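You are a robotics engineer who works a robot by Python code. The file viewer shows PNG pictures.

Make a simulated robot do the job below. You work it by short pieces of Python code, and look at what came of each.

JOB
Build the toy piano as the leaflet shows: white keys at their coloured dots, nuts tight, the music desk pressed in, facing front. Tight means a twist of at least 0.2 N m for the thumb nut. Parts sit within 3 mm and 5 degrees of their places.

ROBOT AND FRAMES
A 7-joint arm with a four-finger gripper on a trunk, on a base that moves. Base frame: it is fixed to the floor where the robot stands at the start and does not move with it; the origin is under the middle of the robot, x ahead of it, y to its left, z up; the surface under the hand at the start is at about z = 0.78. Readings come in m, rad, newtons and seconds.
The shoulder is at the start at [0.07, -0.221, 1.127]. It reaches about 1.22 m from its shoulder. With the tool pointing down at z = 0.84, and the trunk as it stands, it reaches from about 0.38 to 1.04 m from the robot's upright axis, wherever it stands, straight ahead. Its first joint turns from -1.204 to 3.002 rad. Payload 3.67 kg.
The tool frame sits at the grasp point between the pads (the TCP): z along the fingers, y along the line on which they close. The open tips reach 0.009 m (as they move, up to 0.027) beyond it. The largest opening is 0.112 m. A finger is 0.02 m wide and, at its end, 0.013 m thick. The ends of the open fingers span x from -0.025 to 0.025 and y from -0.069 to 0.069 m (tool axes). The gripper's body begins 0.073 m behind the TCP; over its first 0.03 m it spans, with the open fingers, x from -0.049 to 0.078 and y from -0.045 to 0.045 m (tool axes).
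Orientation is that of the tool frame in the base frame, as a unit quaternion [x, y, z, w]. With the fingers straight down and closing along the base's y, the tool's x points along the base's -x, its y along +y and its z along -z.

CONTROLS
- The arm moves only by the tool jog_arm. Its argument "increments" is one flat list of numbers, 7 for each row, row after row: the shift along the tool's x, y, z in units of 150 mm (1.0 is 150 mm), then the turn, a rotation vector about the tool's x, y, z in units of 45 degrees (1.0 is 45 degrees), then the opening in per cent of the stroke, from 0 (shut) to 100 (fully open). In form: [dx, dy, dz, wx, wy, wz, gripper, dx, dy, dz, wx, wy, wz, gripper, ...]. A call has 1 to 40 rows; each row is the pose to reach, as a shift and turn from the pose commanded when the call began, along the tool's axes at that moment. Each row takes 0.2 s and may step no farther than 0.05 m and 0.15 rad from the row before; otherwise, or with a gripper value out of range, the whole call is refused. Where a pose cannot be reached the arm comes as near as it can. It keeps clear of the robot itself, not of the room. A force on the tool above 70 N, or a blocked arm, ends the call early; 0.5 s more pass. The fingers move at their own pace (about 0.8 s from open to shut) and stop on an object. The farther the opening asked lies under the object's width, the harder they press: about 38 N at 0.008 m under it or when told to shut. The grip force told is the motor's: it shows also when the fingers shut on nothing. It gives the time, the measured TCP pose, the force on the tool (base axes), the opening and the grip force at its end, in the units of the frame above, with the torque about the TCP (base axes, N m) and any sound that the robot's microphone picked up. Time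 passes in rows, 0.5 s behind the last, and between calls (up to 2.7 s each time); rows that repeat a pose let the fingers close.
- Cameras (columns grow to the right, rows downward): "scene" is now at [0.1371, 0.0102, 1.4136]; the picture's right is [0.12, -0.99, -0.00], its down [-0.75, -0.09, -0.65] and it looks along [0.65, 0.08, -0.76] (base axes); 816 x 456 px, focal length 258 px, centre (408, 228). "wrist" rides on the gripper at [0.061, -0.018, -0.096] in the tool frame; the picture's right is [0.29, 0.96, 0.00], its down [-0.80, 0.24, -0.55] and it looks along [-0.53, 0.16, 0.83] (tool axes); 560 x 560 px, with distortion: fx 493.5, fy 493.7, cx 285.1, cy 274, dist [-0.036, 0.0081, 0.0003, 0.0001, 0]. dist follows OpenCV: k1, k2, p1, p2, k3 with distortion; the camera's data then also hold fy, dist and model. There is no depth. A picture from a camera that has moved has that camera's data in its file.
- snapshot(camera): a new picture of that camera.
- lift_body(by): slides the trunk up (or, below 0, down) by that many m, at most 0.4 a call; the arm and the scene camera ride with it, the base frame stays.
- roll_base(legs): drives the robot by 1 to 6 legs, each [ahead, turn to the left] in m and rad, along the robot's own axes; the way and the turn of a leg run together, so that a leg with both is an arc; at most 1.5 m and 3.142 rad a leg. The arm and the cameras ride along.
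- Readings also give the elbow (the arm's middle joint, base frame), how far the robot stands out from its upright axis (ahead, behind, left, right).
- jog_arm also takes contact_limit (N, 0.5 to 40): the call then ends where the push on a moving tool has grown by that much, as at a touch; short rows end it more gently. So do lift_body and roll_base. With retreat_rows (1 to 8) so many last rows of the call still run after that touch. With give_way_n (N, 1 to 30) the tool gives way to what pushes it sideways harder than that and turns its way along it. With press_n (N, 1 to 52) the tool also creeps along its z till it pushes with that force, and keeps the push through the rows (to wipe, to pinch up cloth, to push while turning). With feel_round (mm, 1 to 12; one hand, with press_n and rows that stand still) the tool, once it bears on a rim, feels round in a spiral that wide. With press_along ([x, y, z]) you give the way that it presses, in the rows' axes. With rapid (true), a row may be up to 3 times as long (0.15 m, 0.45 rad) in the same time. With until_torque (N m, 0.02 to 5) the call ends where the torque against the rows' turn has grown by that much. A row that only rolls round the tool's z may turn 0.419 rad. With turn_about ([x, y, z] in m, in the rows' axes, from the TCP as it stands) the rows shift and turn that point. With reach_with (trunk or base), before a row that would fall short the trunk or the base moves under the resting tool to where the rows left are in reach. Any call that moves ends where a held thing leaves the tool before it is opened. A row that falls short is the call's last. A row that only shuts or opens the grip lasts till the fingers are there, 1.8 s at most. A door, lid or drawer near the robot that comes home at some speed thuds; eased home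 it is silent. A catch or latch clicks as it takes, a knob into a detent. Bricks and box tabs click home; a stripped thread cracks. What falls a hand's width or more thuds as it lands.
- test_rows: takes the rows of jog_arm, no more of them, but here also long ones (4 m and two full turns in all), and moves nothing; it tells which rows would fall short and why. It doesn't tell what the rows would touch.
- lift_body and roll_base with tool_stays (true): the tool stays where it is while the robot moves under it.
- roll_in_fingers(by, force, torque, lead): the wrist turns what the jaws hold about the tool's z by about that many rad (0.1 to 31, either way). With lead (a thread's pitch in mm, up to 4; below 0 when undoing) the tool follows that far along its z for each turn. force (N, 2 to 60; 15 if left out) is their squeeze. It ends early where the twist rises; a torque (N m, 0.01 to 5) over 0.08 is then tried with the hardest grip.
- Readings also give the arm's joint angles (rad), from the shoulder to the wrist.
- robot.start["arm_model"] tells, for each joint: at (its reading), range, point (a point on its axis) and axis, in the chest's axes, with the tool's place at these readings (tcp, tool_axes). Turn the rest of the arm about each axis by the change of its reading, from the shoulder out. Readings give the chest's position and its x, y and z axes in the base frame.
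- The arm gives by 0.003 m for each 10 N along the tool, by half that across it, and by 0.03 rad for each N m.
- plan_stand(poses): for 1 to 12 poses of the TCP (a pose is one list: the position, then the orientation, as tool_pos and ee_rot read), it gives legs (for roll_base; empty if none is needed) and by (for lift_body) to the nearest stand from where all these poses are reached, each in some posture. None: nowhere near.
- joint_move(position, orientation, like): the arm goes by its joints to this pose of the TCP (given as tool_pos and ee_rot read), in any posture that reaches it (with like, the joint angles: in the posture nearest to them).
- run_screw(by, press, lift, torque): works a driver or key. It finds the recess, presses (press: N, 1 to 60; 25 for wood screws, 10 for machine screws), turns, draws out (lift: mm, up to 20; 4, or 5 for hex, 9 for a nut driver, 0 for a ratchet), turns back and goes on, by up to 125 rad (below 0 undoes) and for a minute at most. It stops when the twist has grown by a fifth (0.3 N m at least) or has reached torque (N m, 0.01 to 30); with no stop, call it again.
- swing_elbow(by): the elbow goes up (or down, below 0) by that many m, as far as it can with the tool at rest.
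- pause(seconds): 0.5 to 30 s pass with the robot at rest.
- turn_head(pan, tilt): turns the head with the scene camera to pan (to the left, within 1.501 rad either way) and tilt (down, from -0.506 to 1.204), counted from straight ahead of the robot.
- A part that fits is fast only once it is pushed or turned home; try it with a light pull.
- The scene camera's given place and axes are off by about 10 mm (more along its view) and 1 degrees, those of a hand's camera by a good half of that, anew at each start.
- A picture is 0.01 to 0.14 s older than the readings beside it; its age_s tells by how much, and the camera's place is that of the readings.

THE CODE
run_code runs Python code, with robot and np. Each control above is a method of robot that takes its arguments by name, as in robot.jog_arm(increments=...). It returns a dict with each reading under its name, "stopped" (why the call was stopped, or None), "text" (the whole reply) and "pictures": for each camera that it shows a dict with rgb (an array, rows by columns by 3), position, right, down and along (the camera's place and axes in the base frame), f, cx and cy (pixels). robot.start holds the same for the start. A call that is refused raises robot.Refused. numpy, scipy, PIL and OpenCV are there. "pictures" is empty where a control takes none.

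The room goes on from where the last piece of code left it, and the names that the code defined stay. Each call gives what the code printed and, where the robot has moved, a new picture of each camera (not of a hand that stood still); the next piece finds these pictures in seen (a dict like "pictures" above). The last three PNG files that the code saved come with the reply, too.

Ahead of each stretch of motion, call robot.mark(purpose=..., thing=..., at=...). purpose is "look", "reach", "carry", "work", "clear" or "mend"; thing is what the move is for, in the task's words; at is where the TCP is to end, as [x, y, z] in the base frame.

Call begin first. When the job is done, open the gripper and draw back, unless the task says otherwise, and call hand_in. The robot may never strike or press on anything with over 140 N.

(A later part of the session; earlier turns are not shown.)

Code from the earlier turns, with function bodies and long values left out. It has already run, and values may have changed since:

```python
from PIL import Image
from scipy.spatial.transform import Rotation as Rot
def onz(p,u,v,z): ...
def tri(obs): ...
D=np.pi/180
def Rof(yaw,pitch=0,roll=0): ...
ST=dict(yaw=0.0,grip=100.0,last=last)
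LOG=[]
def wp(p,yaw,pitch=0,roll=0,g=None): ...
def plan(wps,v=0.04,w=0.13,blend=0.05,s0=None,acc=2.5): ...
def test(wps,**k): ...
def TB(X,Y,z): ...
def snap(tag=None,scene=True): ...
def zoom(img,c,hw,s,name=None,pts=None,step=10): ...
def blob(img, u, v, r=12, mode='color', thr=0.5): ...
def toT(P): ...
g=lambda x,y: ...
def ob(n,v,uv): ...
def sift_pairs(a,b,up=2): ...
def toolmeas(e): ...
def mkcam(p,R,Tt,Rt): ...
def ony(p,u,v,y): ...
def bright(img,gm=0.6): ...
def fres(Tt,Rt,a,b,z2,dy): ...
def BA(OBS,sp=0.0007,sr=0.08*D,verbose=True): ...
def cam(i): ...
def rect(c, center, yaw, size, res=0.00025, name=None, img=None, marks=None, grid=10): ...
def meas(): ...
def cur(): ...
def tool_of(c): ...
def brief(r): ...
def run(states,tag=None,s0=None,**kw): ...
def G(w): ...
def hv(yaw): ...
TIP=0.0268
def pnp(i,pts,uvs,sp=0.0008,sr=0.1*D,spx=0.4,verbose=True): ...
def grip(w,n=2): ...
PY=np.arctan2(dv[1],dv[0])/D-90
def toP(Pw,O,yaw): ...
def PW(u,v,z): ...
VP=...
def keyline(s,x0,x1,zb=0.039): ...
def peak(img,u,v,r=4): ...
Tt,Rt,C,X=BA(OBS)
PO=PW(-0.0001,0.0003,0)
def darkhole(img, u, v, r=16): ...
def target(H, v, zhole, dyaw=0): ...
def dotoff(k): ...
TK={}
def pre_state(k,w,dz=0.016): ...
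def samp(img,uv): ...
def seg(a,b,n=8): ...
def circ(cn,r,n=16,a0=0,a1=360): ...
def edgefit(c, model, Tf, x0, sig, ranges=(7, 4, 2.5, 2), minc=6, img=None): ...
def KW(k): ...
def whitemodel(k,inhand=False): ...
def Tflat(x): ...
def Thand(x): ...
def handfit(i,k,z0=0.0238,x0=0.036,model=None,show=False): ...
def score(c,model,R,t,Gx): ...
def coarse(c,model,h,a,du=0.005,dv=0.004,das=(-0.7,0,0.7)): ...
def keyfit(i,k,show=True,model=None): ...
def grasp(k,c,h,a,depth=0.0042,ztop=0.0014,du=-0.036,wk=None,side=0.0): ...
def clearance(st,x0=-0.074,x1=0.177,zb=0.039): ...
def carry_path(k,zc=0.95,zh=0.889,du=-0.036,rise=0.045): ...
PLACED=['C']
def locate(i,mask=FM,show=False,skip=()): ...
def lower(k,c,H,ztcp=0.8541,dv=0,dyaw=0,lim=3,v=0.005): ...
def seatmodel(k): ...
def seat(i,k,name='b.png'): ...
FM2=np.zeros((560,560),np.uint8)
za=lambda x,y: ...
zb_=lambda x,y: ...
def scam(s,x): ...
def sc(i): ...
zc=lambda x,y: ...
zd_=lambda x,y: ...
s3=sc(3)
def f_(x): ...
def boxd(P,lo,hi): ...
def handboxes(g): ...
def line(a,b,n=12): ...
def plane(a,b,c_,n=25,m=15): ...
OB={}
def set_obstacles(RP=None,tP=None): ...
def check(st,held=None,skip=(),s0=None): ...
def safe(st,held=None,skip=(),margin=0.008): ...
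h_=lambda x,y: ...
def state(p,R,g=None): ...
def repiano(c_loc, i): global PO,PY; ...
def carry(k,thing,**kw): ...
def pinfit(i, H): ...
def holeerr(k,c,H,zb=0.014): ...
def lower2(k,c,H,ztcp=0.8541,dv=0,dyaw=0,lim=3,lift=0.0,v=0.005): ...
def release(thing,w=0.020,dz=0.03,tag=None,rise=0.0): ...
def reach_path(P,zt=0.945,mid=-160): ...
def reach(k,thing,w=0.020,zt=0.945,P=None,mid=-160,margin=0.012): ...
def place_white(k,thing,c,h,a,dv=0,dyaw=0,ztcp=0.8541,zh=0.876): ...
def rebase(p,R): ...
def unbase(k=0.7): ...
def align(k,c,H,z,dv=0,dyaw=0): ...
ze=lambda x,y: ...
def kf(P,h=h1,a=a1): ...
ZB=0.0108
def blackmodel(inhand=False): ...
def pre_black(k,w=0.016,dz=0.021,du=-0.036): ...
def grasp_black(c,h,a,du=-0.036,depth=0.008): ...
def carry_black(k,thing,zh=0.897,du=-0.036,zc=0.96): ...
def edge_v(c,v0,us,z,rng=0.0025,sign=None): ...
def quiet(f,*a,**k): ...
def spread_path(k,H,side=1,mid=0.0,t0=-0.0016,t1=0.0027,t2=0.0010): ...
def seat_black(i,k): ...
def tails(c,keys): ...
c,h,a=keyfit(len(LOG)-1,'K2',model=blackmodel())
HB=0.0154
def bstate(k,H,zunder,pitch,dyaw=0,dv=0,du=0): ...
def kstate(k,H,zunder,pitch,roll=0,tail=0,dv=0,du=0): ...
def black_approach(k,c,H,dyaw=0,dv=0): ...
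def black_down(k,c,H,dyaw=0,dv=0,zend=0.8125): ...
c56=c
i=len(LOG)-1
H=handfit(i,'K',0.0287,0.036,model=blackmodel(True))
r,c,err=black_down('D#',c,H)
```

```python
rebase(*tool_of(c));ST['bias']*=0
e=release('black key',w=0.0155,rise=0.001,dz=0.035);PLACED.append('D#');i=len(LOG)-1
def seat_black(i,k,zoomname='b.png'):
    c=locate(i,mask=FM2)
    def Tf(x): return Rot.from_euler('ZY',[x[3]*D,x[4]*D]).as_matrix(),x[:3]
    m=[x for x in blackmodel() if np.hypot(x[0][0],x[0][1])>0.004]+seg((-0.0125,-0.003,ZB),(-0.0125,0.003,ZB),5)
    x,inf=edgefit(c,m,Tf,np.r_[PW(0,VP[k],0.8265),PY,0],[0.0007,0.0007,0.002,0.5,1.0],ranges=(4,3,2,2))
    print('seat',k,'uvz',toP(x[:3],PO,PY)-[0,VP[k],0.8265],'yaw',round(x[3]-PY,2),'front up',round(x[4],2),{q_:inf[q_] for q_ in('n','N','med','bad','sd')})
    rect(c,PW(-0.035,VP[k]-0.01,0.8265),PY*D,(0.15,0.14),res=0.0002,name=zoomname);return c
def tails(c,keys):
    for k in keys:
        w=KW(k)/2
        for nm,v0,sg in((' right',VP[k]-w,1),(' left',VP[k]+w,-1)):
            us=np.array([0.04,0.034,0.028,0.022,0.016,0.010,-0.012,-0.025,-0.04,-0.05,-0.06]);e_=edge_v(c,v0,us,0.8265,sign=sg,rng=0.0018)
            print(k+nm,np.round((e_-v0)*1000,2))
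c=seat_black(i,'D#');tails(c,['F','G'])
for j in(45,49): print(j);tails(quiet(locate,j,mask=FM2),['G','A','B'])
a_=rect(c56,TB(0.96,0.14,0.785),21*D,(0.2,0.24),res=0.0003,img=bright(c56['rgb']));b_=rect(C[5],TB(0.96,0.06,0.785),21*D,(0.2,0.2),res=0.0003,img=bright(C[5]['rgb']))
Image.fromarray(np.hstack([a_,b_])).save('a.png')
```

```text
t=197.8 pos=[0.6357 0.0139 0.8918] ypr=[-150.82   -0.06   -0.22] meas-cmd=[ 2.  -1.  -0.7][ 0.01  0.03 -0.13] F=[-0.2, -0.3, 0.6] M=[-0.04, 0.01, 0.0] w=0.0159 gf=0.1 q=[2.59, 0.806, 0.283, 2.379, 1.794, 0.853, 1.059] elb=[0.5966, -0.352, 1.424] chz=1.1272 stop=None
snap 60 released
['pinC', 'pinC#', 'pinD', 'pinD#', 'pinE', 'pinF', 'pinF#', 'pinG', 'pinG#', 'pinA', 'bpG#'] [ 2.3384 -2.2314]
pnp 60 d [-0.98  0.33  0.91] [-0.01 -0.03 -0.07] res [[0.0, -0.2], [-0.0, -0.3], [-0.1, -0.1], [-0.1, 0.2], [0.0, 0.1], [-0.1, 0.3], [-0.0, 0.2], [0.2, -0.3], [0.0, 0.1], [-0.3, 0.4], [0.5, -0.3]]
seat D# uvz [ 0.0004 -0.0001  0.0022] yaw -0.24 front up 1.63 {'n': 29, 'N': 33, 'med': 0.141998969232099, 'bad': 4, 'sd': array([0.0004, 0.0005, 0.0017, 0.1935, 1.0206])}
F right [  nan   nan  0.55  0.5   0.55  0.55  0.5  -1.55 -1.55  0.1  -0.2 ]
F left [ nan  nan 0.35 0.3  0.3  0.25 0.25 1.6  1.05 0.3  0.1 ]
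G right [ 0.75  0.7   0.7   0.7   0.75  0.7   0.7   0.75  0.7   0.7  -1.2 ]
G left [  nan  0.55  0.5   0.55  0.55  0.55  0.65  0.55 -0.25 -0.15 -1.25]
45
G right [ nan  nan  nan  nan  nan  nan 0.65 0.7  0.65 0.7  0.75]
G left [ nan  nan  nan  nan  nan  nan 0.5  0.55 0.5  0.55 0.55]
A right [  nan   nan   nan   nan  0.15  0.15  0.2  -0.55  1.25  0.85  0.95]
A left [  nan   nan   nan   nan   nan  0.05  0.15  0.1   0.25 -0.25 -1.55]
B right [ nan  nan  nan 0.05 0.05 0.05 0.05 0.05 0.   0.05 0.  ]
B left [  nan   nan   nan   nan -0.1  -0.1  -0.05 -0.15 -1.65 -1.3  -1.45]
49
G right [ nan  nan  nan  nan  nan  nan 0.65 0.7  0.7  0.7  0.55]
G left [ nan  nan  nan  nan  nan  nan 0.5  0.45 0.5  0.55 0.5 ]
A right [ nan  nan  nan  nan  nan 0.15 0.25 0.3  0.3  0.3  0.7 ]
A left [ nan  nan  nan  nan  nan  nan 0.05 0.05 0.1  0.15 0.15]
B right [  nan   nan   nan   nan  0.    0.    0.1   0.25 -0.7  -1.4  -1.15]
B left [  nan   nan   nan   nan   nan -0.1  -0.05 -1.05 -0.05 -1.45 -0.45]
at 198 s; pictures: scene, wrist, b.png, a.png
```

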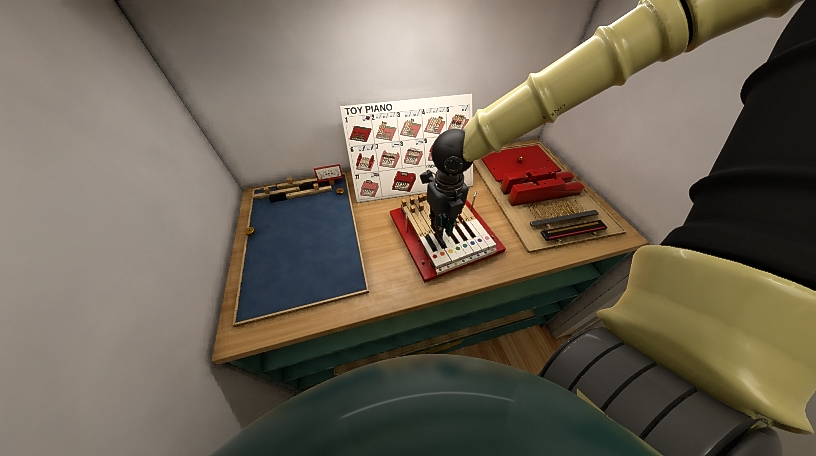

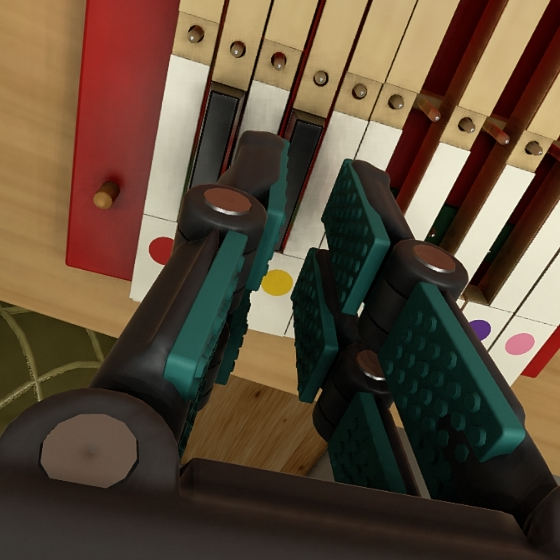

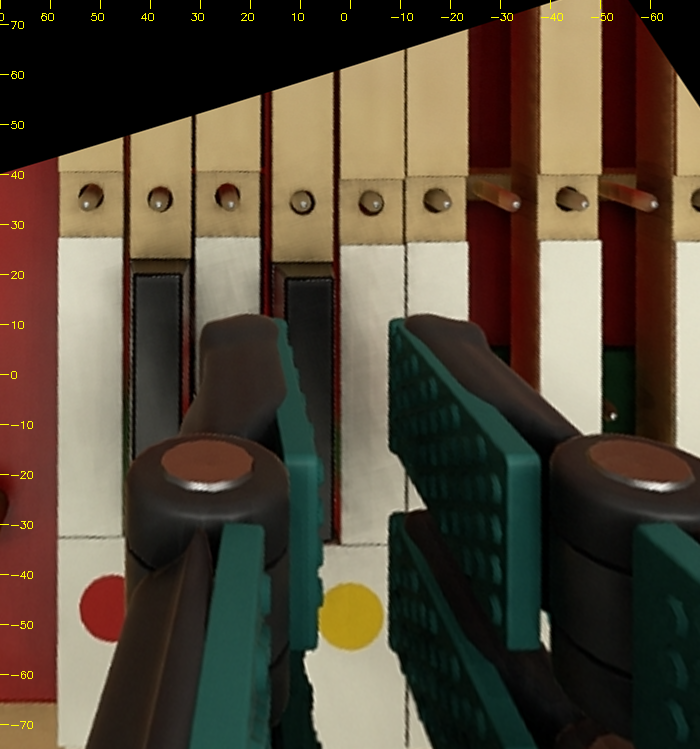

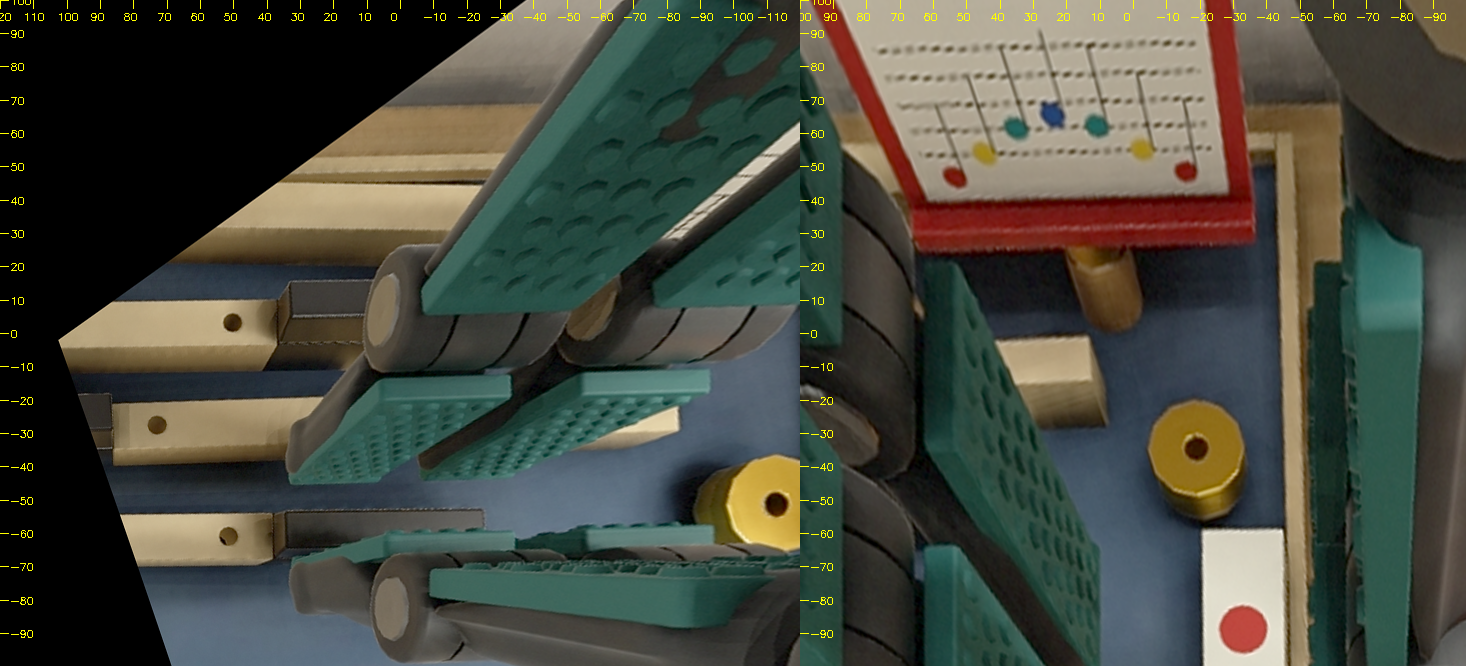

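```python
OB['wallB']=plane(TB(1.029,0.39,0.78),TB(1.05,-0.85,0.78),TB(1.029,0.39,1.3),100,30)
def pre_black(k,w=0.016,dz=0.022,du=-0.036):
    h,a=TK[k];gp=h+du*hv(a);gp[2]=0.8034+ZB-0.0088+TIP+dz;return wp(gp,a-180,g=G(w))
unbase(0.3);TK['K3']=(TK['K3'][0],-67.6)
t=test(reach_path(pre_black('K3')),w=0.14);assert 'every row' in t['text']
e=reach('K3','black key',P=pre_black('K3'));c,h,a=keyfit(len(LOG)-1,'K3',model=blackmodel())
```

```text
19 every row is in reach
clearance {'studs': 0.025, 'hammers': 0.074, 'leaflet': 0.072, 'wallL': 0.077, 'wallB': 0.046, 'desk': 0.061}
t=202.0 pos=[0.774  0.5657 0.8534] ypr=[-247.41   -0.      0.  ] meas-cmd=[ 0.2  0.4 -0.8][ 0.19 -0.    0.  ] F=[0.9, 0.3, 0.0] M=[-0.04, 0.01, 0.01] w=0.0159 gf=0.1 q=[1.934, -0.098, 0.66, 1.054, 2.47, 1.065, 2.421] elb=[0.6138, 0.1634, 1.2836] chz=1.1273 stop=None
snap 61 K3_pre
K3 score 40 [  0.7885   0.5314   0.8029 -66.9896] shift [ 1.  -0.7 -0.9] 0.61 {'n': 44, 'N': 44, 'med': 0.10552049366014023, 'bad': 0, 'sd': array([0.0001, 0.    , 0.0002, 0.0616])}
at 202 s; pictures: scene, wrist, a.png
```

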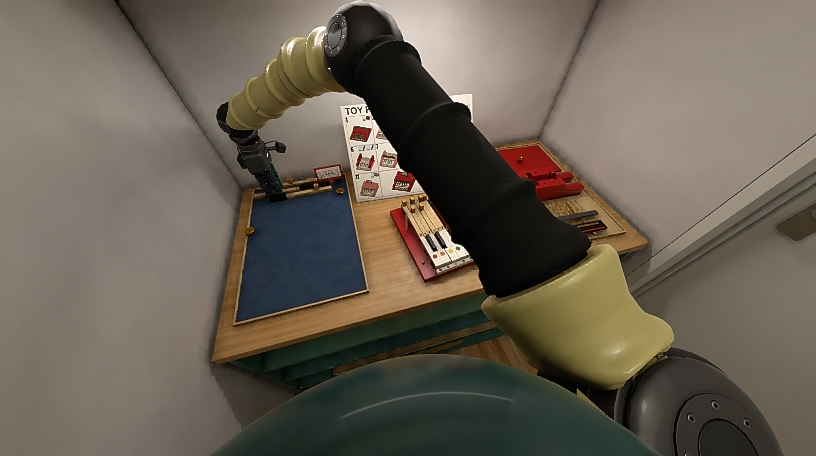

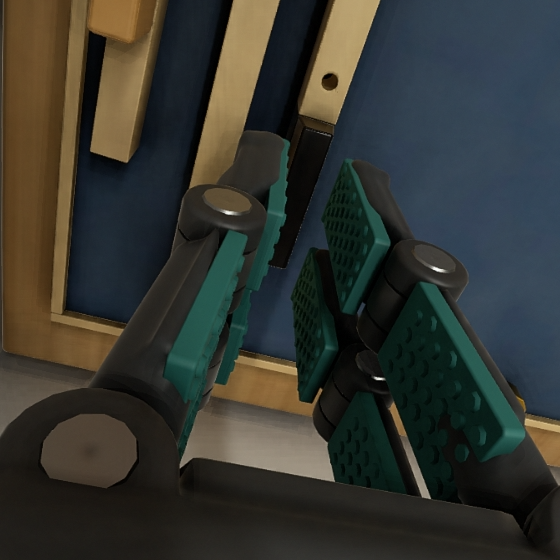

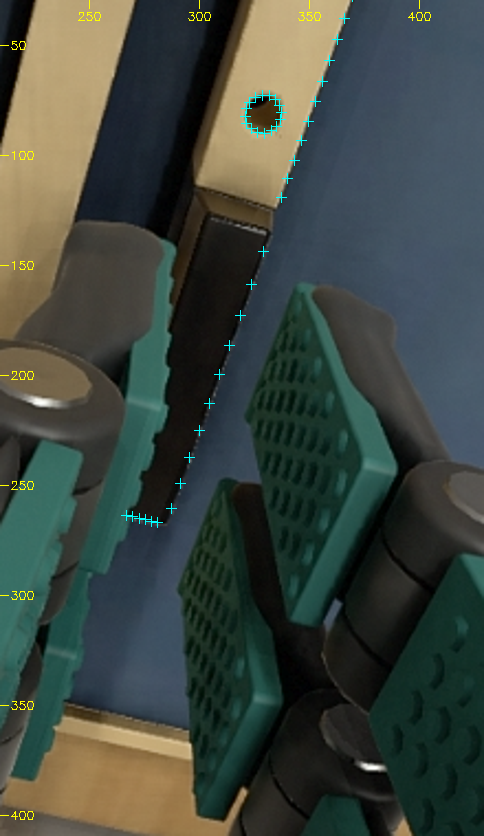

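```python
for n,a_,b_ in(('topR',(309.7,458.5),(853,28)),('topL',(386.5,453.7),(666,57)),('ledgeR',(308,416.5),(877,128)),('ledgeL',(380,413),(697,152))):
    P,res=tri([(C[0],*a_),(s3,*zb_(*b_))]);print(n,toT(P),np.round(res,1).tolist())
P,res=tri([(C[0],308,416.5),(C[5],211.5,388)]);print('ledgeR',toT(P),np.round(res,1).tolist())
P,res=tri([(C[0],380,413),(C[5],346,413.5)]);print('ledgeL',toT(P),np.round(res,1).tolist())
s60=sc(60)
for n,xy,z in(('topR',(1157,45),0.868),('topL',(861,93),0.868)): print(n,toT(onz(s60,*ze(*xy),z)))
a_=zoom(bright(C[5]['rgb']),(280,410),(85,60),5,step=20);b_=zoom(bright(C[0]['rgb']),(345,420),(50,50),6,step=20);Image.fromarray(np.hstack([a_,b_])).save('a.png')
```

```text
topR [0.996  0.0214 0.8449] [[0.1, -0.7], [-0.0, -0.2]]
topL [1.0073 0.1171 0.8358] [[-0.3, -0.2], [-0.1, -0.1]]
ledgeR [1.0148 0.0221 0.7644] [[0.2, -0.2], [0.1, -0.1]]
ledgeL [0.97   0.1122 0.8026] [[-0.7, -0.1], [-0.3, -0.0]]
ledgeR [0.9727 0.022  0.8002] [[-0.0, -0.1], [0.0, 0.1]]
ledgeL [0.9557 0.1105 0.8141] [[-0.2, -0.5], [0.1, 0.9]]
topR [0.9627 0.0259 0.868 ]
topL [0.961  0.1158 0.868 ]
at 202 s; pictures: a.png
```

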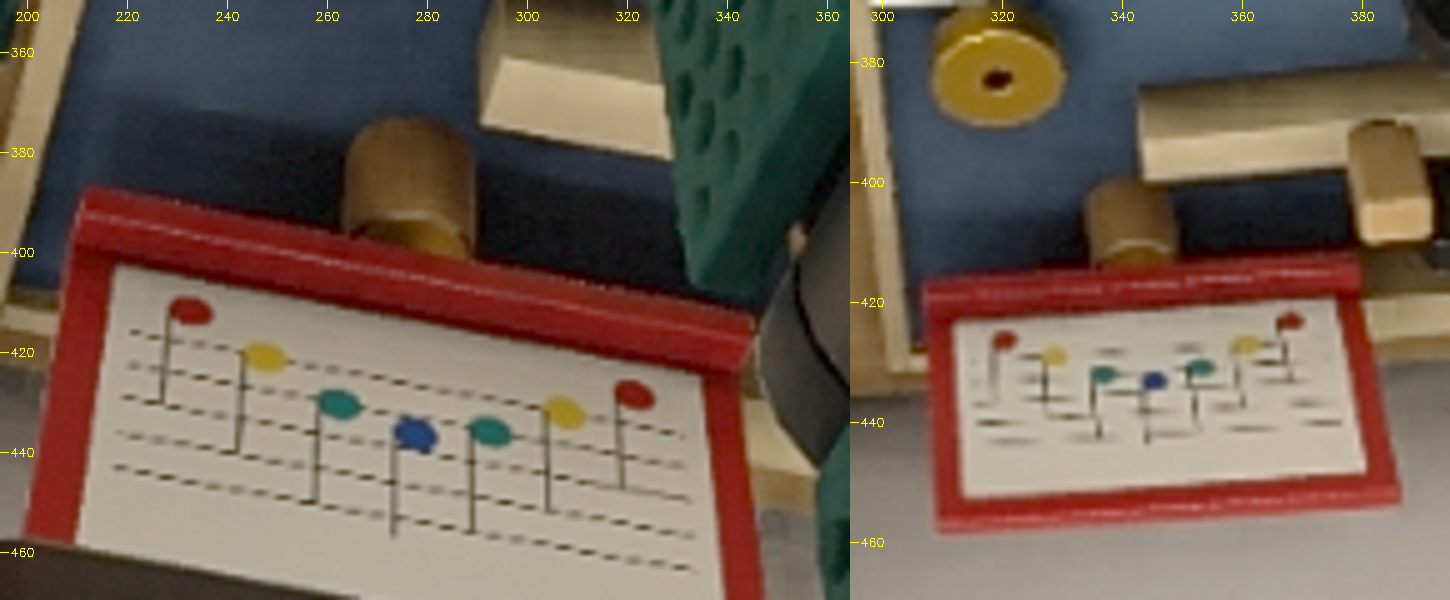

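```python
OB['desk']=np.vstack([plane(TB(x,0.024,0.80),TB(x,0.118,0.80),TB(x,0.024,0.87),20,12) for x in(0.959,0.966)]+[line(TB(0.952,0.024,0.815),TB(0.952,0.118,0.815),20)])
def carry_black(k,thing,zh=0.895,du=-0.036,zc=0.96,rise=0.06,held=None):
    unbase(0.7)
    W=carry_path(k,zh=zh,du=du,zc=zc,rise=rise);st=plan(W,w=0.14,blend=[0.03,0.06,0.035])
    safe(st,held=held or [((-0.031,-0.007,0.018),(0.177,0.007,0.045)),((0.12,-0.007,0.008),(0.14,0.007,0.03))],skip=('hammers',),margin=0.008)
    robot.mark(purpose="carry",thing=thing,at=list(W[-1][:3]-[0,0,0.042]))
    r=run(np.vstack([st,st[-1:]]));return snap(k+'_hov')
h[2]=0.8032
r=grasp_black(c,h,-67.0,depth=0.0085);assert 0.008<r['gripper_width']<0.0135
e=carry_black('G#','black key',rise=0.09);i=len(LOG)-1
H=handfit(i,'K',0.0287,0.036,model=blackmodel(True));c=locate(i);holeerr('G#',c,H,HB)
assert abs(H[1])<0.0007 and abs(H[2]-0.0287)<0.0018
r,c,err=black_approach('G#',c,H,dv=0.0002)
```

```text
t=203.8 pos=[0.7746 0.5646 0.8316] ypr=[-247.      0.1     0.06] meas-cmd=[ 0.1  0.1 -0.7][0.   0.1  0.06] F=[0.0, 0.1, 1.0] M=[0.05, 0.07, 0.0] w=0.0115 gf=27.4 q=[1.911, -0.098, 0.653, 1.058, 2.457, 1.04, 2.417] elb=[0.6144, 0.1662, 1.2717] chz=1.1273 stop=None
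   > mean force: [-0.16, 0.16, 0.01]
clearance {'studs': 0.024, 'leaflet': 0.0, 'wallL': 0.079, 'wallB': 0.046, 'desk': 0.015}
Traceback (most recent call last):
  File "code83", line 11, in <module>
    e=carry_black('G#','black key',rise=0.09);i=len(LOG)-1
  File "code83", line 6, in carry_black
    safe(st,held=held or [((-0.031,-0.007,0.018),(0.177,0.007,0.045)),((0.12,-0.007,0.008),(0.14,0.007,0.03))],skip=('hammers',),margin=0.008)
    ~~~~^^^^^^^^^^^^^^^^^^^^^^^^^^^^^^^^^^^^^^^^^^^^^^^^^^^^^^^^^^^^^^^^^^^^^^^^^^^^^^^^^^^^^^^^^^^^^^^^^^^^^^^^^^^^^^^^^^^^^^^^^^^^^^^^^^^^^^
  File "code41", line 30, in safe
    o=check(st,held,skip);print('clearance',{k:v for k,v in o.items() if v<0.1});assert min(o.values())>=margin,o
                                                                                        ^^^^^^^^^^^^^^^^^^^^^^^
AssertionError: {'studs': 0.024, 'leaflet': 0.0, 'wallL': 0.079, 'wallB': 0.046, 'wallR': 9.0, 'desk': 0.015}
at 204 s; pictures: scene, wrist
```

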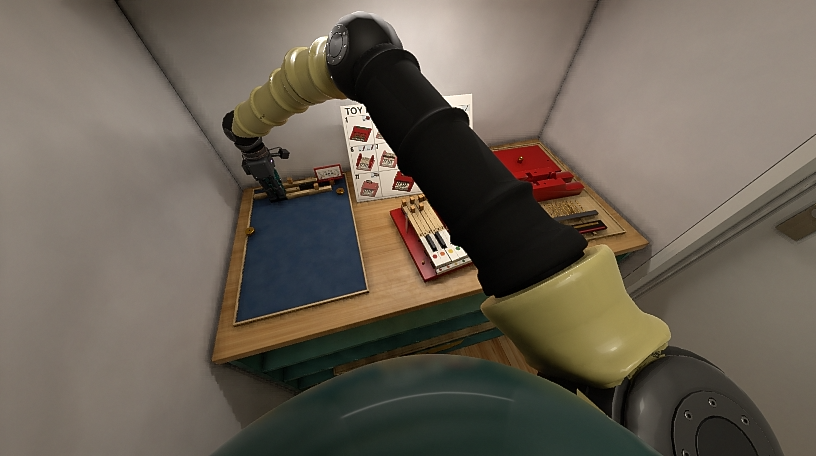

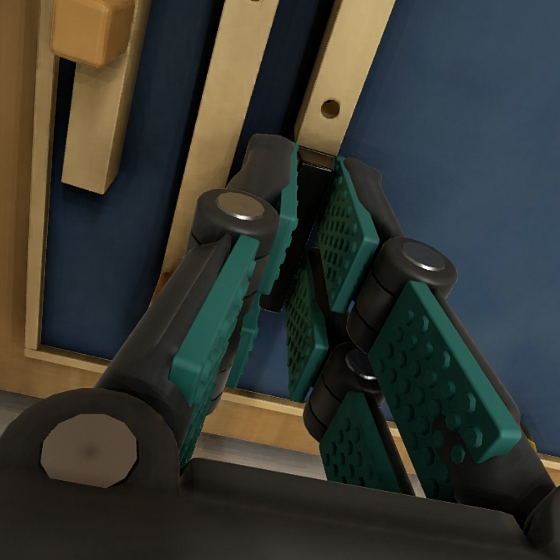

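```python
BH=[((-0.031,-0.007,0.018),(0.177,0.007,0.045)),((0.12,-0.007,0.008),(0.14,0.007,0.03))]
s=cur();hov=PW(-0.036,VP['G#'],0.895);d=hov.copy();d[2]=0.96;y0=s[3]/D
W=[wp(s[:3]+[0,0,0.085],y0),wp(TB(0.74,0.12,0.96),y0+18),wp(d,PY-180),wp(hov,PY-180)]
st=plan(W,w=0.14,blend=[0.03,0.1,0.035]);safe(st,held=BH,skip=('hammers',),margin=0.01)
robot.mark(purpose="carry",thing="black key",at=list(hov-[0,0,0.042]))
r=run(np.vstack([st,st[-1:]]));e=snap('G#_hov');i=len(LOG)-1
H=handfit(i,'K',0.0287,0.036,model=blackmodel(True));c=locate(i);holeerr('G#',c,H,HB)
assert abs(H[1])<0.0007 and abs(H[2]-0.0287)<0.0018
r,c,err=black_approach('G#',c,H,dv=0.0002)
```

```text
clearance {'studs': 0.024, 'leaflet': 0.033, 'wallL': 0.079, 'wallB': 0.046, 'desk': 0.015}
t=208.9 pos=[ 0.6669 -0.0468  0.8933] ypr=[-150.71    0.03    0.11] meas-cmd=[-0.2 -2.9 -1.7][0.09 0.03 0.11] F=[0.2, -0.1, 0.0] M=[-0.03, 0.06, -0.04] w=0.0115 gf=28.0 q=[2.648, 1.091, 0.276, 2.349, 1.703, 1.096, 0.937] elb=[0.5813, -0.4665, 1.3321] chz=1.1292 stop=None
snap 62 G#_hov
in hand K [ 0.0362 -0.0003  0.0278  0.3891  0.116 ] {'n': 34, 'N': 34, 'med': 0.12444170441537523, 'bad': 0, 'sd': array([0.0001, 0.0001, 0.0003, 0.1853, 0.213 ])}
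['pinE', 'pinF', 'pinF#', 'pinG', 'pinA#', 'pinB', 'pinC2', 'bpF#'] [-0.8988  0.7834]
pnp 62 d [0.3  0.04 0.37] [-0.   -0.05 -0.11] res [[-0.1, 0.0], [-0.0, 0.1], [0.1, -0.2], [-0.1, -0.0], [0.1, 0.1], [0.2, 0.1], [-0.2, 0.3], [0.1, -0.4]]
hole (underside) minus pin, mm: [-1.8  -1.45] z 0.8503 ypr [ 0.08 -0.05  0.09]
t=210.4 pos=[ 0.6655 -0.0428  0.8736] ypr=[-150.93   -2.92   -0.31] meas-cmd=[ 0.2  2.2 -1.4][-0.14  0.08 -0.31] F=[0.0, -0.2, -0.2] M=[-0.04, 0.05, -0.02] w=0.0115 gf=28.1 q=[2.623, 1.1, 0.262, 2.37, 1.613, 1.044, 0.991] elb=[0.5819, -0.466, 1.3223] chz=1.1292 stop=None
snap 63 G#_al
['pinD', 'pinD#', 'pinE', 'pinF', 'pinF#', 'pinG', 'pinA', 'pinA#', 'pinB', 'pinC2'] [-4.3171 -4.1749]
pnp 63 d [ 0.25 -1.51  1.53] [ 0.02  0.01 -0.04] res [[-0.3, -0.1], [-0.1, 0.4], [0.0, -0.2], [0.3, -0.1], [0.2, -0.1], [0.2, 0.0], [-0.3, 0.3], [0.0, -0.2], [-0.0, 0.2], [-0.0, -0.1]]
hole (underside) minus pin, mm: [0.96 2.23] z 0.8349 ypr [ 0.01 -2.87 -0.29]
at 210 s; pictures: scene, wrist
```

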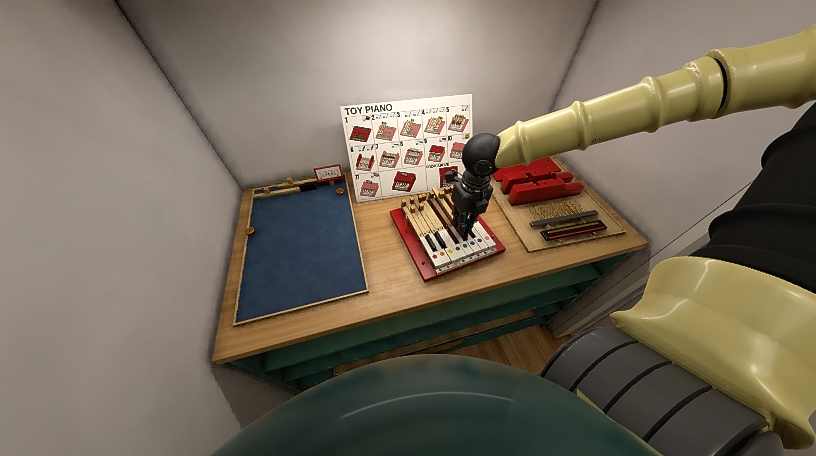

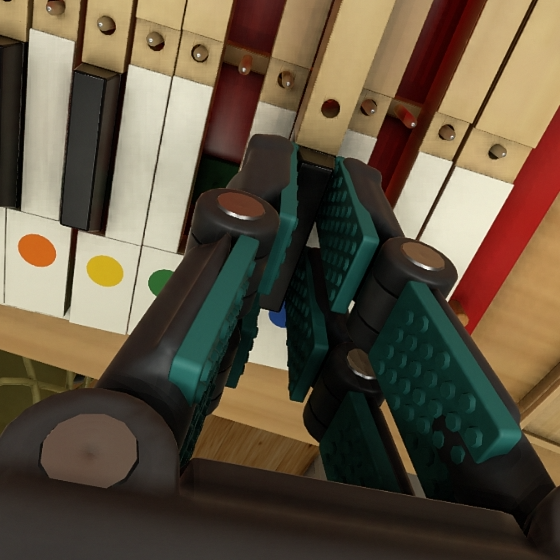

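```python
r,c,err=black_down('G#',c,H,dv=0.0004)
```

```text
t=212.5 pos=[ 0.6678 -0.0438  0.8546] ypr=[-150.82   -0.47    0.  ] meas-cmd=[ 0.9  0.2 -1.1][-0.02 -0.47  0.  ] F=[-0.5, 0.1, 0.0] M=[0.02, -0.03, 0.0] w=0.0115 gf=27.8 q=[2.557, 1.073, 0.272, 2.344, 1.623, 1.023, 0.983] elb=[0.5962, -0.4519, 1.3213] chz=1.1292 stop=None
snap 64 G#_down
['pinD#', 'pinE', 'pinF', 'pinF#', 'pinG', 'pinA', 'pinA#', 'pinB', 'pinC2'] [-1.4207 -2.3878]
pnp 64 d [-0.12 -0.56  0.49] [ 0.02  0.01 -0.11] res [[-0.4, 0.4], [0.1, 0.1], [0.1, -0.4], [0.1, -0.5], [0.2, -0.2], [0.0, 0.2], [0.2, 0.3], [-0.0, 0.0], [-0.4, 0.1]]
hole (underside) minus pin, mm: [0.59 0.56] z 0.8125 ypr [ 0.03 -0.48 -0.02]
at 212 s; pictures: scene, wrist, a.png
```

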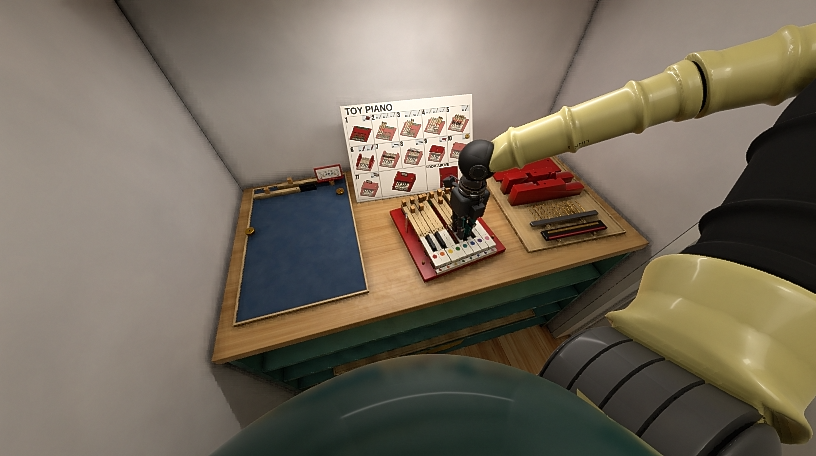

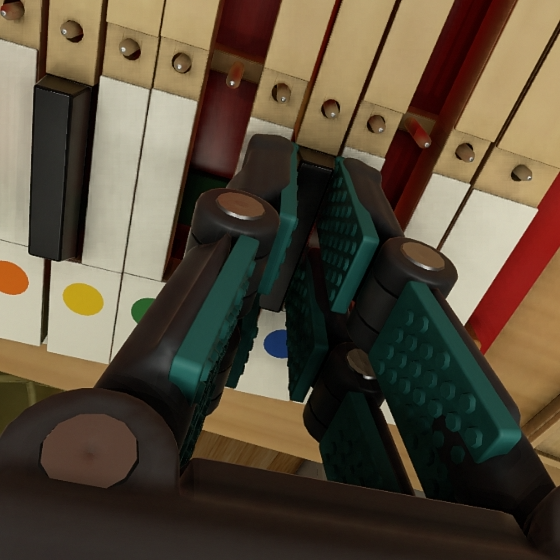

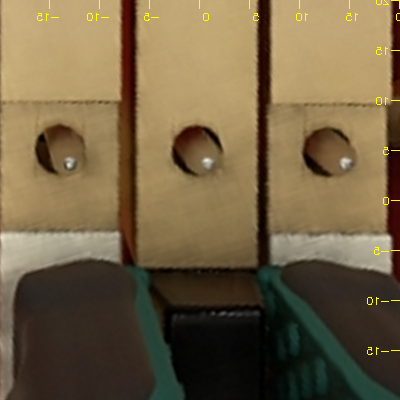

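```python
rebase(*tool_of(c));ST['bias']*=0
e=release('black key',w=0.016,rise=0.001,dz=0.035);PLACED.append('G#');i=len(LOG)-1
c=seat_black(i,'G#');tails(c,['F','G','A','B'])
unbase(0.3);TK['K4']=(TK['K4'][0],111.2)
P=pre_black('K4',du=-0.035);W=reach_path(P);W[1][2]=0.955
st=plan(W,w=0.14,blend=[0.03,0.04]);safe(st,margin=0.011)
robot.mark(purpose="reach",thing="black key",at=list(P[:3]-[0,0,0.022]))
r=run(np.vstack([st,st[-1:]]));e=snap('K4_pre');c,h,a=keyfit(len(LOG)-1,'K4',model=blackmodel())
```

```text
t=214.2 pos=[ 0.6675 -0.0431  0.8899] ypr=[-150.82    0.03    0.11] meas-cmd=[ 0.5  0.6 -1.5][-0.05  0.51  0.13] F=[0.2, -0.6, -0.6] M=[0.03, 0.03, 0.04] w=0.0154 gf=0.2 q=[2.637, 1.079, 0.278, 2.347, 1.703, 1.082, 0.944] elb=[0.5811, -0.4596, 1.3355] chz=1.1292 stop=None
snap 65 released
['pinD#', 'pinE', 'pinF', 'pinF#', 'pinG', 'pinG#', 'pinA', 'pinA#', 'pinB', 'pinC2'] [ 0.4723 -0.9214]
pnp 65 d [-0.11  0.22  1.58] [ 0.   -0.01 -0.06] res [[-0.3, -0.1], [0.1, 0.1], [0.1, -0.3], [0.4, -0.1], [-0.1, 0.2], [-0.2, 0.1], [-0.2, 0.4], [0.2, -0.1], [-0.2, 0.2], [0.2, -0.1]]
seat G# uvz [ 0.0006 -0.0002  0.0011] yaw 0.03 front up 2.06 {'n': 31, 'N': 33, 'med': 0.15870255269340786, 'bad': 1, 'sd': array([0.0003, 0.0005, 0.0015, 0.169 , 0.8797])}
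F right [ nan  nan  nan  nan  nan 0.45 0.45 0.5  0.4  0.4  1.65]
F left [ nan  nan  nan  nan  nan  nan 0.2  0.2  0.15 0.15 0.1 ]
G right [  nan   nan   nan   nan  0.65  0.65  0.7  -0.45  0.05 -1.25  0.55]
G left [  nan   nan   nan   nan  0.55  0.55  0.6  -0.3  -1.8  -1.15 -1.3 ]
A right [  nan   nan  0.2   0.2   0.2   0.15  0.25  0.25 -0.65  1.55  0.3 ]
A left [  nan   nan   nan -0.   -0.   -0.    0.1   0.1   0.15  0.1   0.1 ]
B right [  nan -0.05  0.    0.    0.    0.    0.    0.    1.35  0.7  -0.05]
B left [  nan   nan -0.2  -0.2  -0.2  -0.2  -0.1  -0.45  0.1  -0.15 -0.8 ]
clearance {'studs': 0.032, 'hammers': 0.074, 'leaflet': 0.049, 'wallB': 0.019, 'desk': 0.014}
t=218.6 pos=[0.8368 0.4916 0.8514] ypr=[-68.97   0.1   -0.35] meas-cmd=[ 3.8  1.3 -2.8][-0.17  0.1  -0.35] F=[0.8, -0.2, 0.9] M=[0.04, -0.01, -0.01] w=0.0154 gf=0.1 q=[1.805, 0.168, 0.99, 1.126, 2.044, 1.211, -0.62] elb=[0.6926, 0.0595, 1.2295] chz=1.1292 stop=None
snap 66 K4_pre
K4 score 35 [  0.8204   0.5225   0.8044 112.2531] shift [ 0.  -0.4  0.6] 1.05 {'n': 43, 'N': 44, 'med': 0.19474060235623705, 'bad': 2, 'sd': array([0.0001, 0.0001, 0.0002, 0.0785])}
at 219 s; pictures: scene, wrist, b.png, a.png
```

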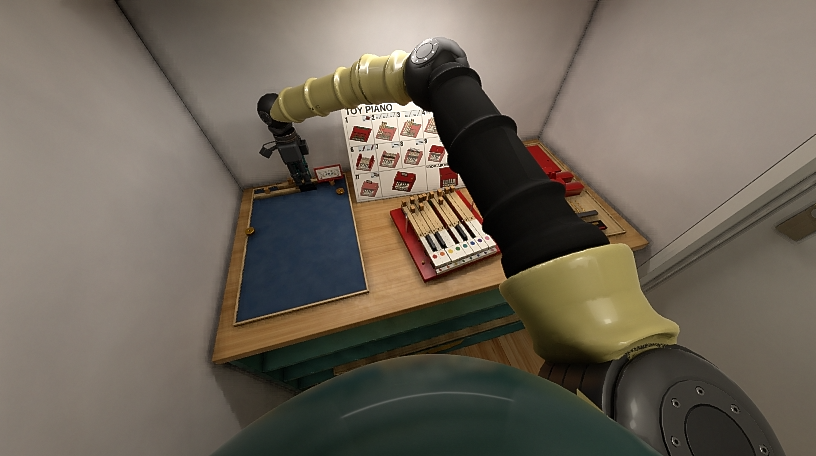

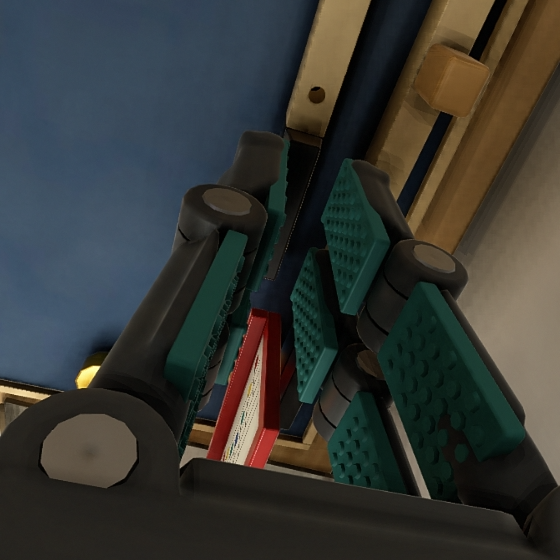

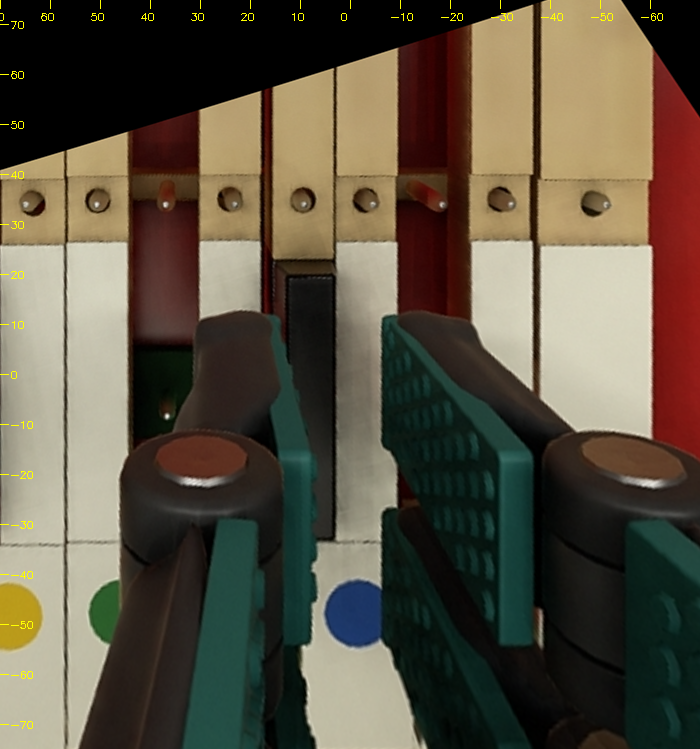

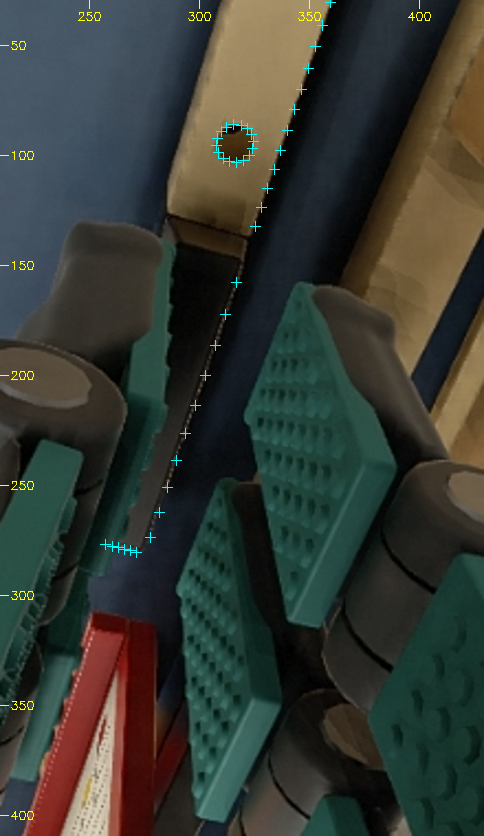

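```python
c66=c
print('desk ledge end',toT(onz(c,253,309,0.817)),'top end',toT(onz(c,281,315,0.868)),'K4 hole',toT(h))
h[2]=0.804
r=grasp_black(c,h,111.7,depth=0.0085,du=-0.035);assert 0.008<r['gripper_width']<0.0135
unbase(0.6)
s=cur();hov=PW(-0.035,VP['A#'],0.895);d=hov.copy();d[2]=0.96;y0=s[3]/D
W=[wp(s[:3]+[0,0,0.085],y0),wp(TB(0.83,0.10,0.96),y0-10),wp(d,PY-180),wp(hov,PY-180)]
st=plan(W,w=0.14,blend=[0.03,0.1,0.035]);safe(st,held=BH,skip=('hammers',),margin=0.008)
robot.mark(purpose="carry",thing="black key",at=list(hov-[0,0,0.042]))
r=run(np.vstack([st,st[-1:]]));e=snap('A#_hov');i=len(LOG)-1
H=handfit(i,'K',0.0285,0.035,model=blackmodel(True));c=locate(i);holeerr('A#',c,H,HB)
assert abs(H[1])<0.0007 and abs(H[2]-0.0287)<0.0018
def black_approach(k,c,H,dyaw=0,dv=0,gain=0.7):
    p,R=tool_of(c);s=cur();rebase(p+(1-gain)*np.clip(s[:3]-p,-0.002,0.002),R)
    A=bstate(k,H,0.848,-3,dyaw,dv);B=bstate(k,H,0.8338,-3,dyaw,dv)
    st=plan([A,B],v=0.006,w=0.03,blend=0.004,acc=1.5);r=run(st,contact_limit=3);snap(k+'_al')
    i=len(LOG)-1;c=locate(i);err=holeerr(k,c,H,HB);return r,c,err
r,c,err=black_approach('A#',c,H)
```

```text
desk ledge end [0.9543 0.1202 0.817 ] top end [0.9531 0.1593 0.868 ] K4 hole [0.9531 0.1938 0.8044]
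t=220.4 pos=[0.8343 0.4881 0.833 ] ypr=[-68.4    0.28   0.19] meas-cmd=[ 1.  -1.9 -0.1][-0.1   0.28  0.19] F=[-0.8, -0.1, -0.3] M=[-0.05, -0.05, 0.01] w=0.0114 gf=27.1 q=[1.787, 0.168, 0.981, 1.134, 2.025, 1.187, -0.616] elb=[0.6925, 0.0591, 1.2193] chz=1.1292 stop=None
   > mean force: [0.0, 0.22, 0.16]
clearance {'studs': 0.027, 'leaflet': 0.066, 'wallL': 0.053, 'wallB': 0.021, 'desk': 0.009}
t=225.8 pos=[ 0.6832 -0.065   0.8962] ypr=[-150.82    0.36    0.02] meas-cmd=[2.2 1.9 1.2][-0.02  0.36  0.02] F=[0.1, -0.2, 0.0] M=[-0.01, 0.02, 0.0] w=0.0114 gf=27.6 q=[2.695, 1.154, 0.246, 2.323, 1.703, 1.154, 0.876] elb=[0.5658, -0.4922, 1.3091] chz=1.127 stop=None
snap 67 A#_hov
in hand K [ 0.0353 -0.0003  0.0274  0.3783  0.1141] {'n': 34, 'N': 34, 'med': 0.10279063911278763, 'bad': 1, 'sd': array([0.0001, 0.0001, 0.0003, 0.1879, 0.2104])}
['pinF', 'pinF#', 'pinG', 'pinG#', 'pinA', 'pinC2', 'bpF#'] [-2.6782 -5.1763]
pnp 67 d [-0.54 -1.61  0.31] [-0.02 -0.04 -0.07] res [[-0.1, -0.2], [-0.0, 0.1], [-0.0, -0.0], [-0.0, -0.0], [-0.0, 0.2], [0.1, 0.2], [0.2, -0.3]]
hole (underside) minus pin, mm: [0.4  0.62] z 0.8526 ypr [-0.01  0.29  0.07]
t=227.5 pos=[ 0.6813 -0.0653  0.8746] ypr=[-150.67   -2.92    0.17] meas-cmd=[ 1.9  2.9 -0.1][0.12 0.08 0.17] F=[0.3, 0.8, 0.2] M=[-0.01, -0.01, 0.0] w=0.0114 gf=27.3 q=[2.684, 1.178, 0.215, 2.353, 1.592, 1.105, 0.93] elb=[0.5697, -0.495, 1.296] chz=1.127 stop=None
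snap 68 A#_al
['pinE', 'pinF', 'pinF#', 'pinG', 'pinG#', 'pinA', 'pinB', 'pinC2', 'bpF#'] [-2.4317 -5.4666]
pnp 68 d [-0.51 -1.45  0.98] [ 0.01 -0.04 -0.11] res [[-0.1, 0.2], [-0.2, 0.1], [-0.1, -0.1], [0.2, -0.5], [0.1, 0.1], [0.2, 0.5], [-0.1, 0.0], [0.0, 0.2], [-0.0, -0.6]]
hole (underside) minus pin, mm: [0.72 0.89] z 0.8341 ypr [ 0.05 -3.05  0.23]
at 227 s; pictures: scene, wrist
```

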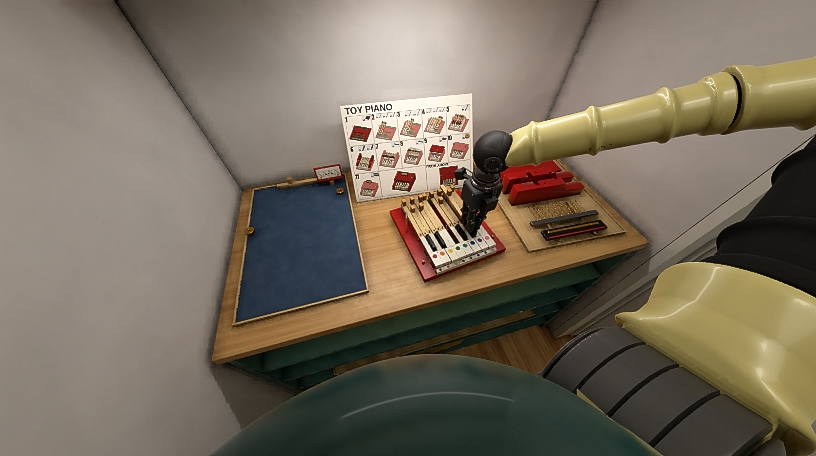

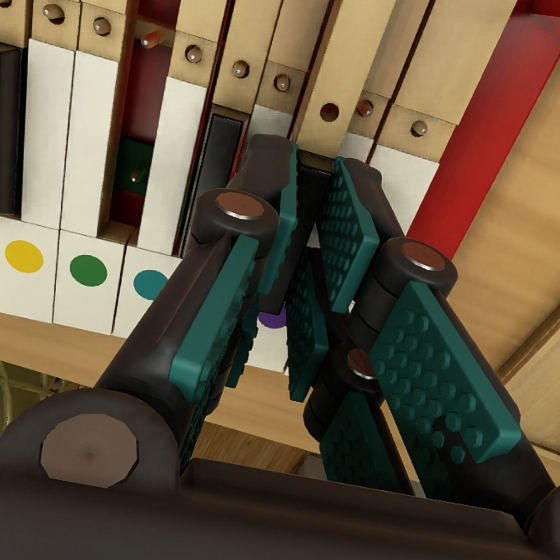

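```python
r,c,err=black_down('A#',c,H,dv=-0.0002,zend=0.813)
```

```text
t=229.5 pos=[ 0.6818 -0.0689  0.8551] ypr=[-150.68    0.19   -0.17] meas-cmd=[ 0.7 -1.4 -0.7][ 0.12  0.19 -0.17] F=[-0.6, 0.5, 0.2] M=[0.0, 0.05, 0.03] w=0.0114 gf=27.7 q=[2.613, 1.148, 0.232, 2.32, 1.632, 1.086, 0.899] elb=[0.5811, -0.483, 1.3007] chz=1.127 stop=None
snap 69 A#_down
['pinF', 'pinF#', 'pinG', 'pinG#', 'pinA', 'pinB', 'pinC2', 'bpF#'] [ 1.3373 -4.8526]
pnp 69 d [-0.81 -0.42  1.27] [ 0.   -0.06 -0.02] res [[-0.4, 0.3], [0.1, 0.3], [0.1, -0.6], [0.1, -0.4], [-0.3, 0.3], [0.1, 0.2], [0.1, 0.2], [0.2, -0.4]]
hole (underside) minus pin, mm: [-1.23 -0.43] z 0.8131 ypr [ 0.22  0.12 -0.1 ]
at 229 s; pictures: scene, wrist, a.png
```

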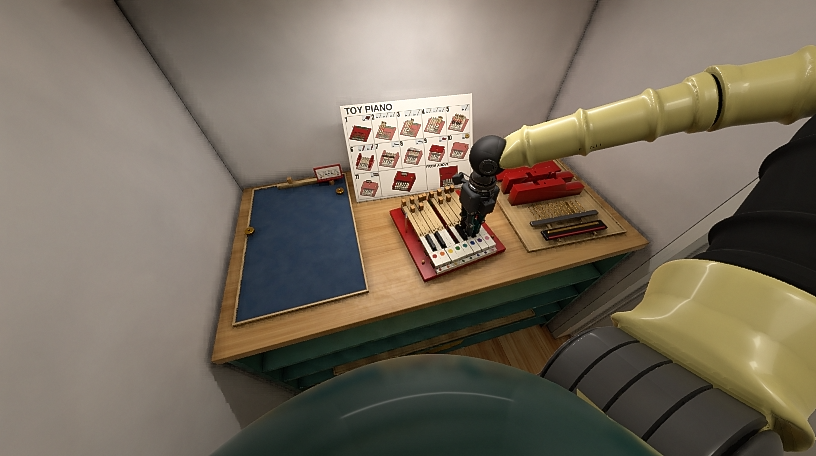

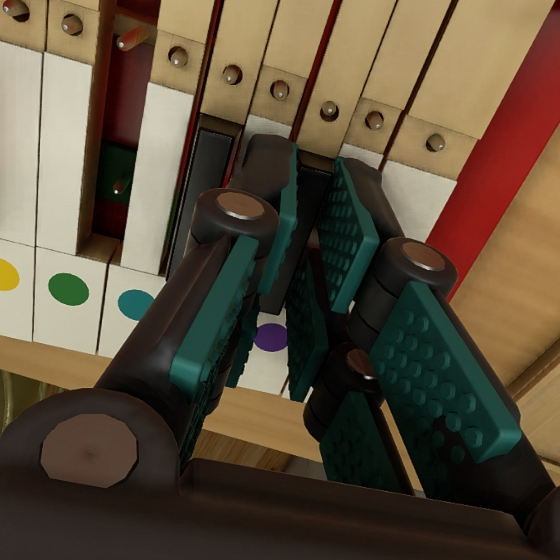

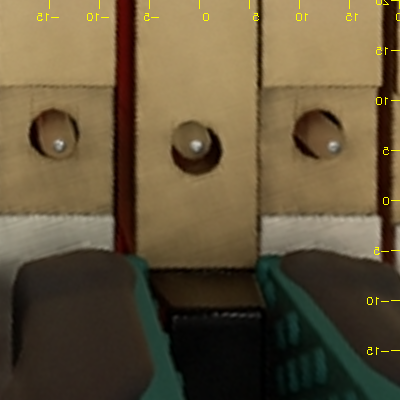

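```python
rebase(*tool_of(c));ST['bias']*=0
e=release('black key',w=0.0148,rise=0.001,dz=0.035);PLACED.append('A#');i=len(LOG)-1
c=seat_black(i,'A#');tails(c,['F','G'])
a_=rect(c66,TB(0.975,0.14,0.8038),21*D,(0.10,0.22),res=0.0002,img=bright(c66['rgb']));b_=rect(cam(61),TB(0.975,0.22,0.8032),21*D,(0.10,0.22),res=0.0002,img=bright(LOG[61]['wrist']['rgb']))
Image.fromarray(np.vstack([a_,b_])).save('a.png')
```

```text
t=230.9 pos=[ 0.6819 -0.0688  0.892 ] ypr=[-150.82   -0.14   -0.08] meas-cmd=[ 1.6 -0.4  0. ][-0.24 -0.26  0.01] F=[0.1, -0.8, -0.4] M=[0.06, -0.01, -0.01] w=0.0148 gf=0.1 q=[2.7, 1.169, 0.239, 2.327, 1.688, 1.155, 0.88] elb=[0.565, -0.4971, 1.3041] chz=1.1278 stop=None
snap 70 released
['pinF', 'pinF#', 'pinG', 'pinG#', 'pinA', 'pinA#', 'pinB', 'pinC2', 'bpF#'] [-1.6207 -1.5796]
pnp 70 d [ 0.05 -0.55  1.22] [ 0.   -0.04 -0.14] res [[-0.3, -0.1], [0.0, -0.0], [0.0, -0.0], [0.1, -0.1], [0.1, 0.1], [0.0, -0.0], [0.0, 0.3], [-0.0, 0.2], [0.0, -0.3]]
seat A# uvz [-0.0006 -0.0003  0.0005] yaw 1.01 front up -0.37 {'n': 29, 'N': 33, 'med': 0.37199659200724383, 'bad': 6, 'sd': array([0.0003, 0.0004, 0.0013, 0.1434, 0.7142])}
F right [ nan  nan  nan  nan  nan  nan 0.4  0.45 0.4  0.35 0.4 ]
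F left [ nan  nan  nan  nan  nan  nan 0.15 0.1  0.1  0.1  0.05]
G right [ nan  nan  nan  nan  nan 0.65 0.75 0.75 0.8  0.75 0.85]
G left [ nan  nan  nan  nan  nan  nan 0.5  0.5  0.55 0.55 0.6 ]
at 231 s; pictures: scene, wrist, b.png, a.png
```

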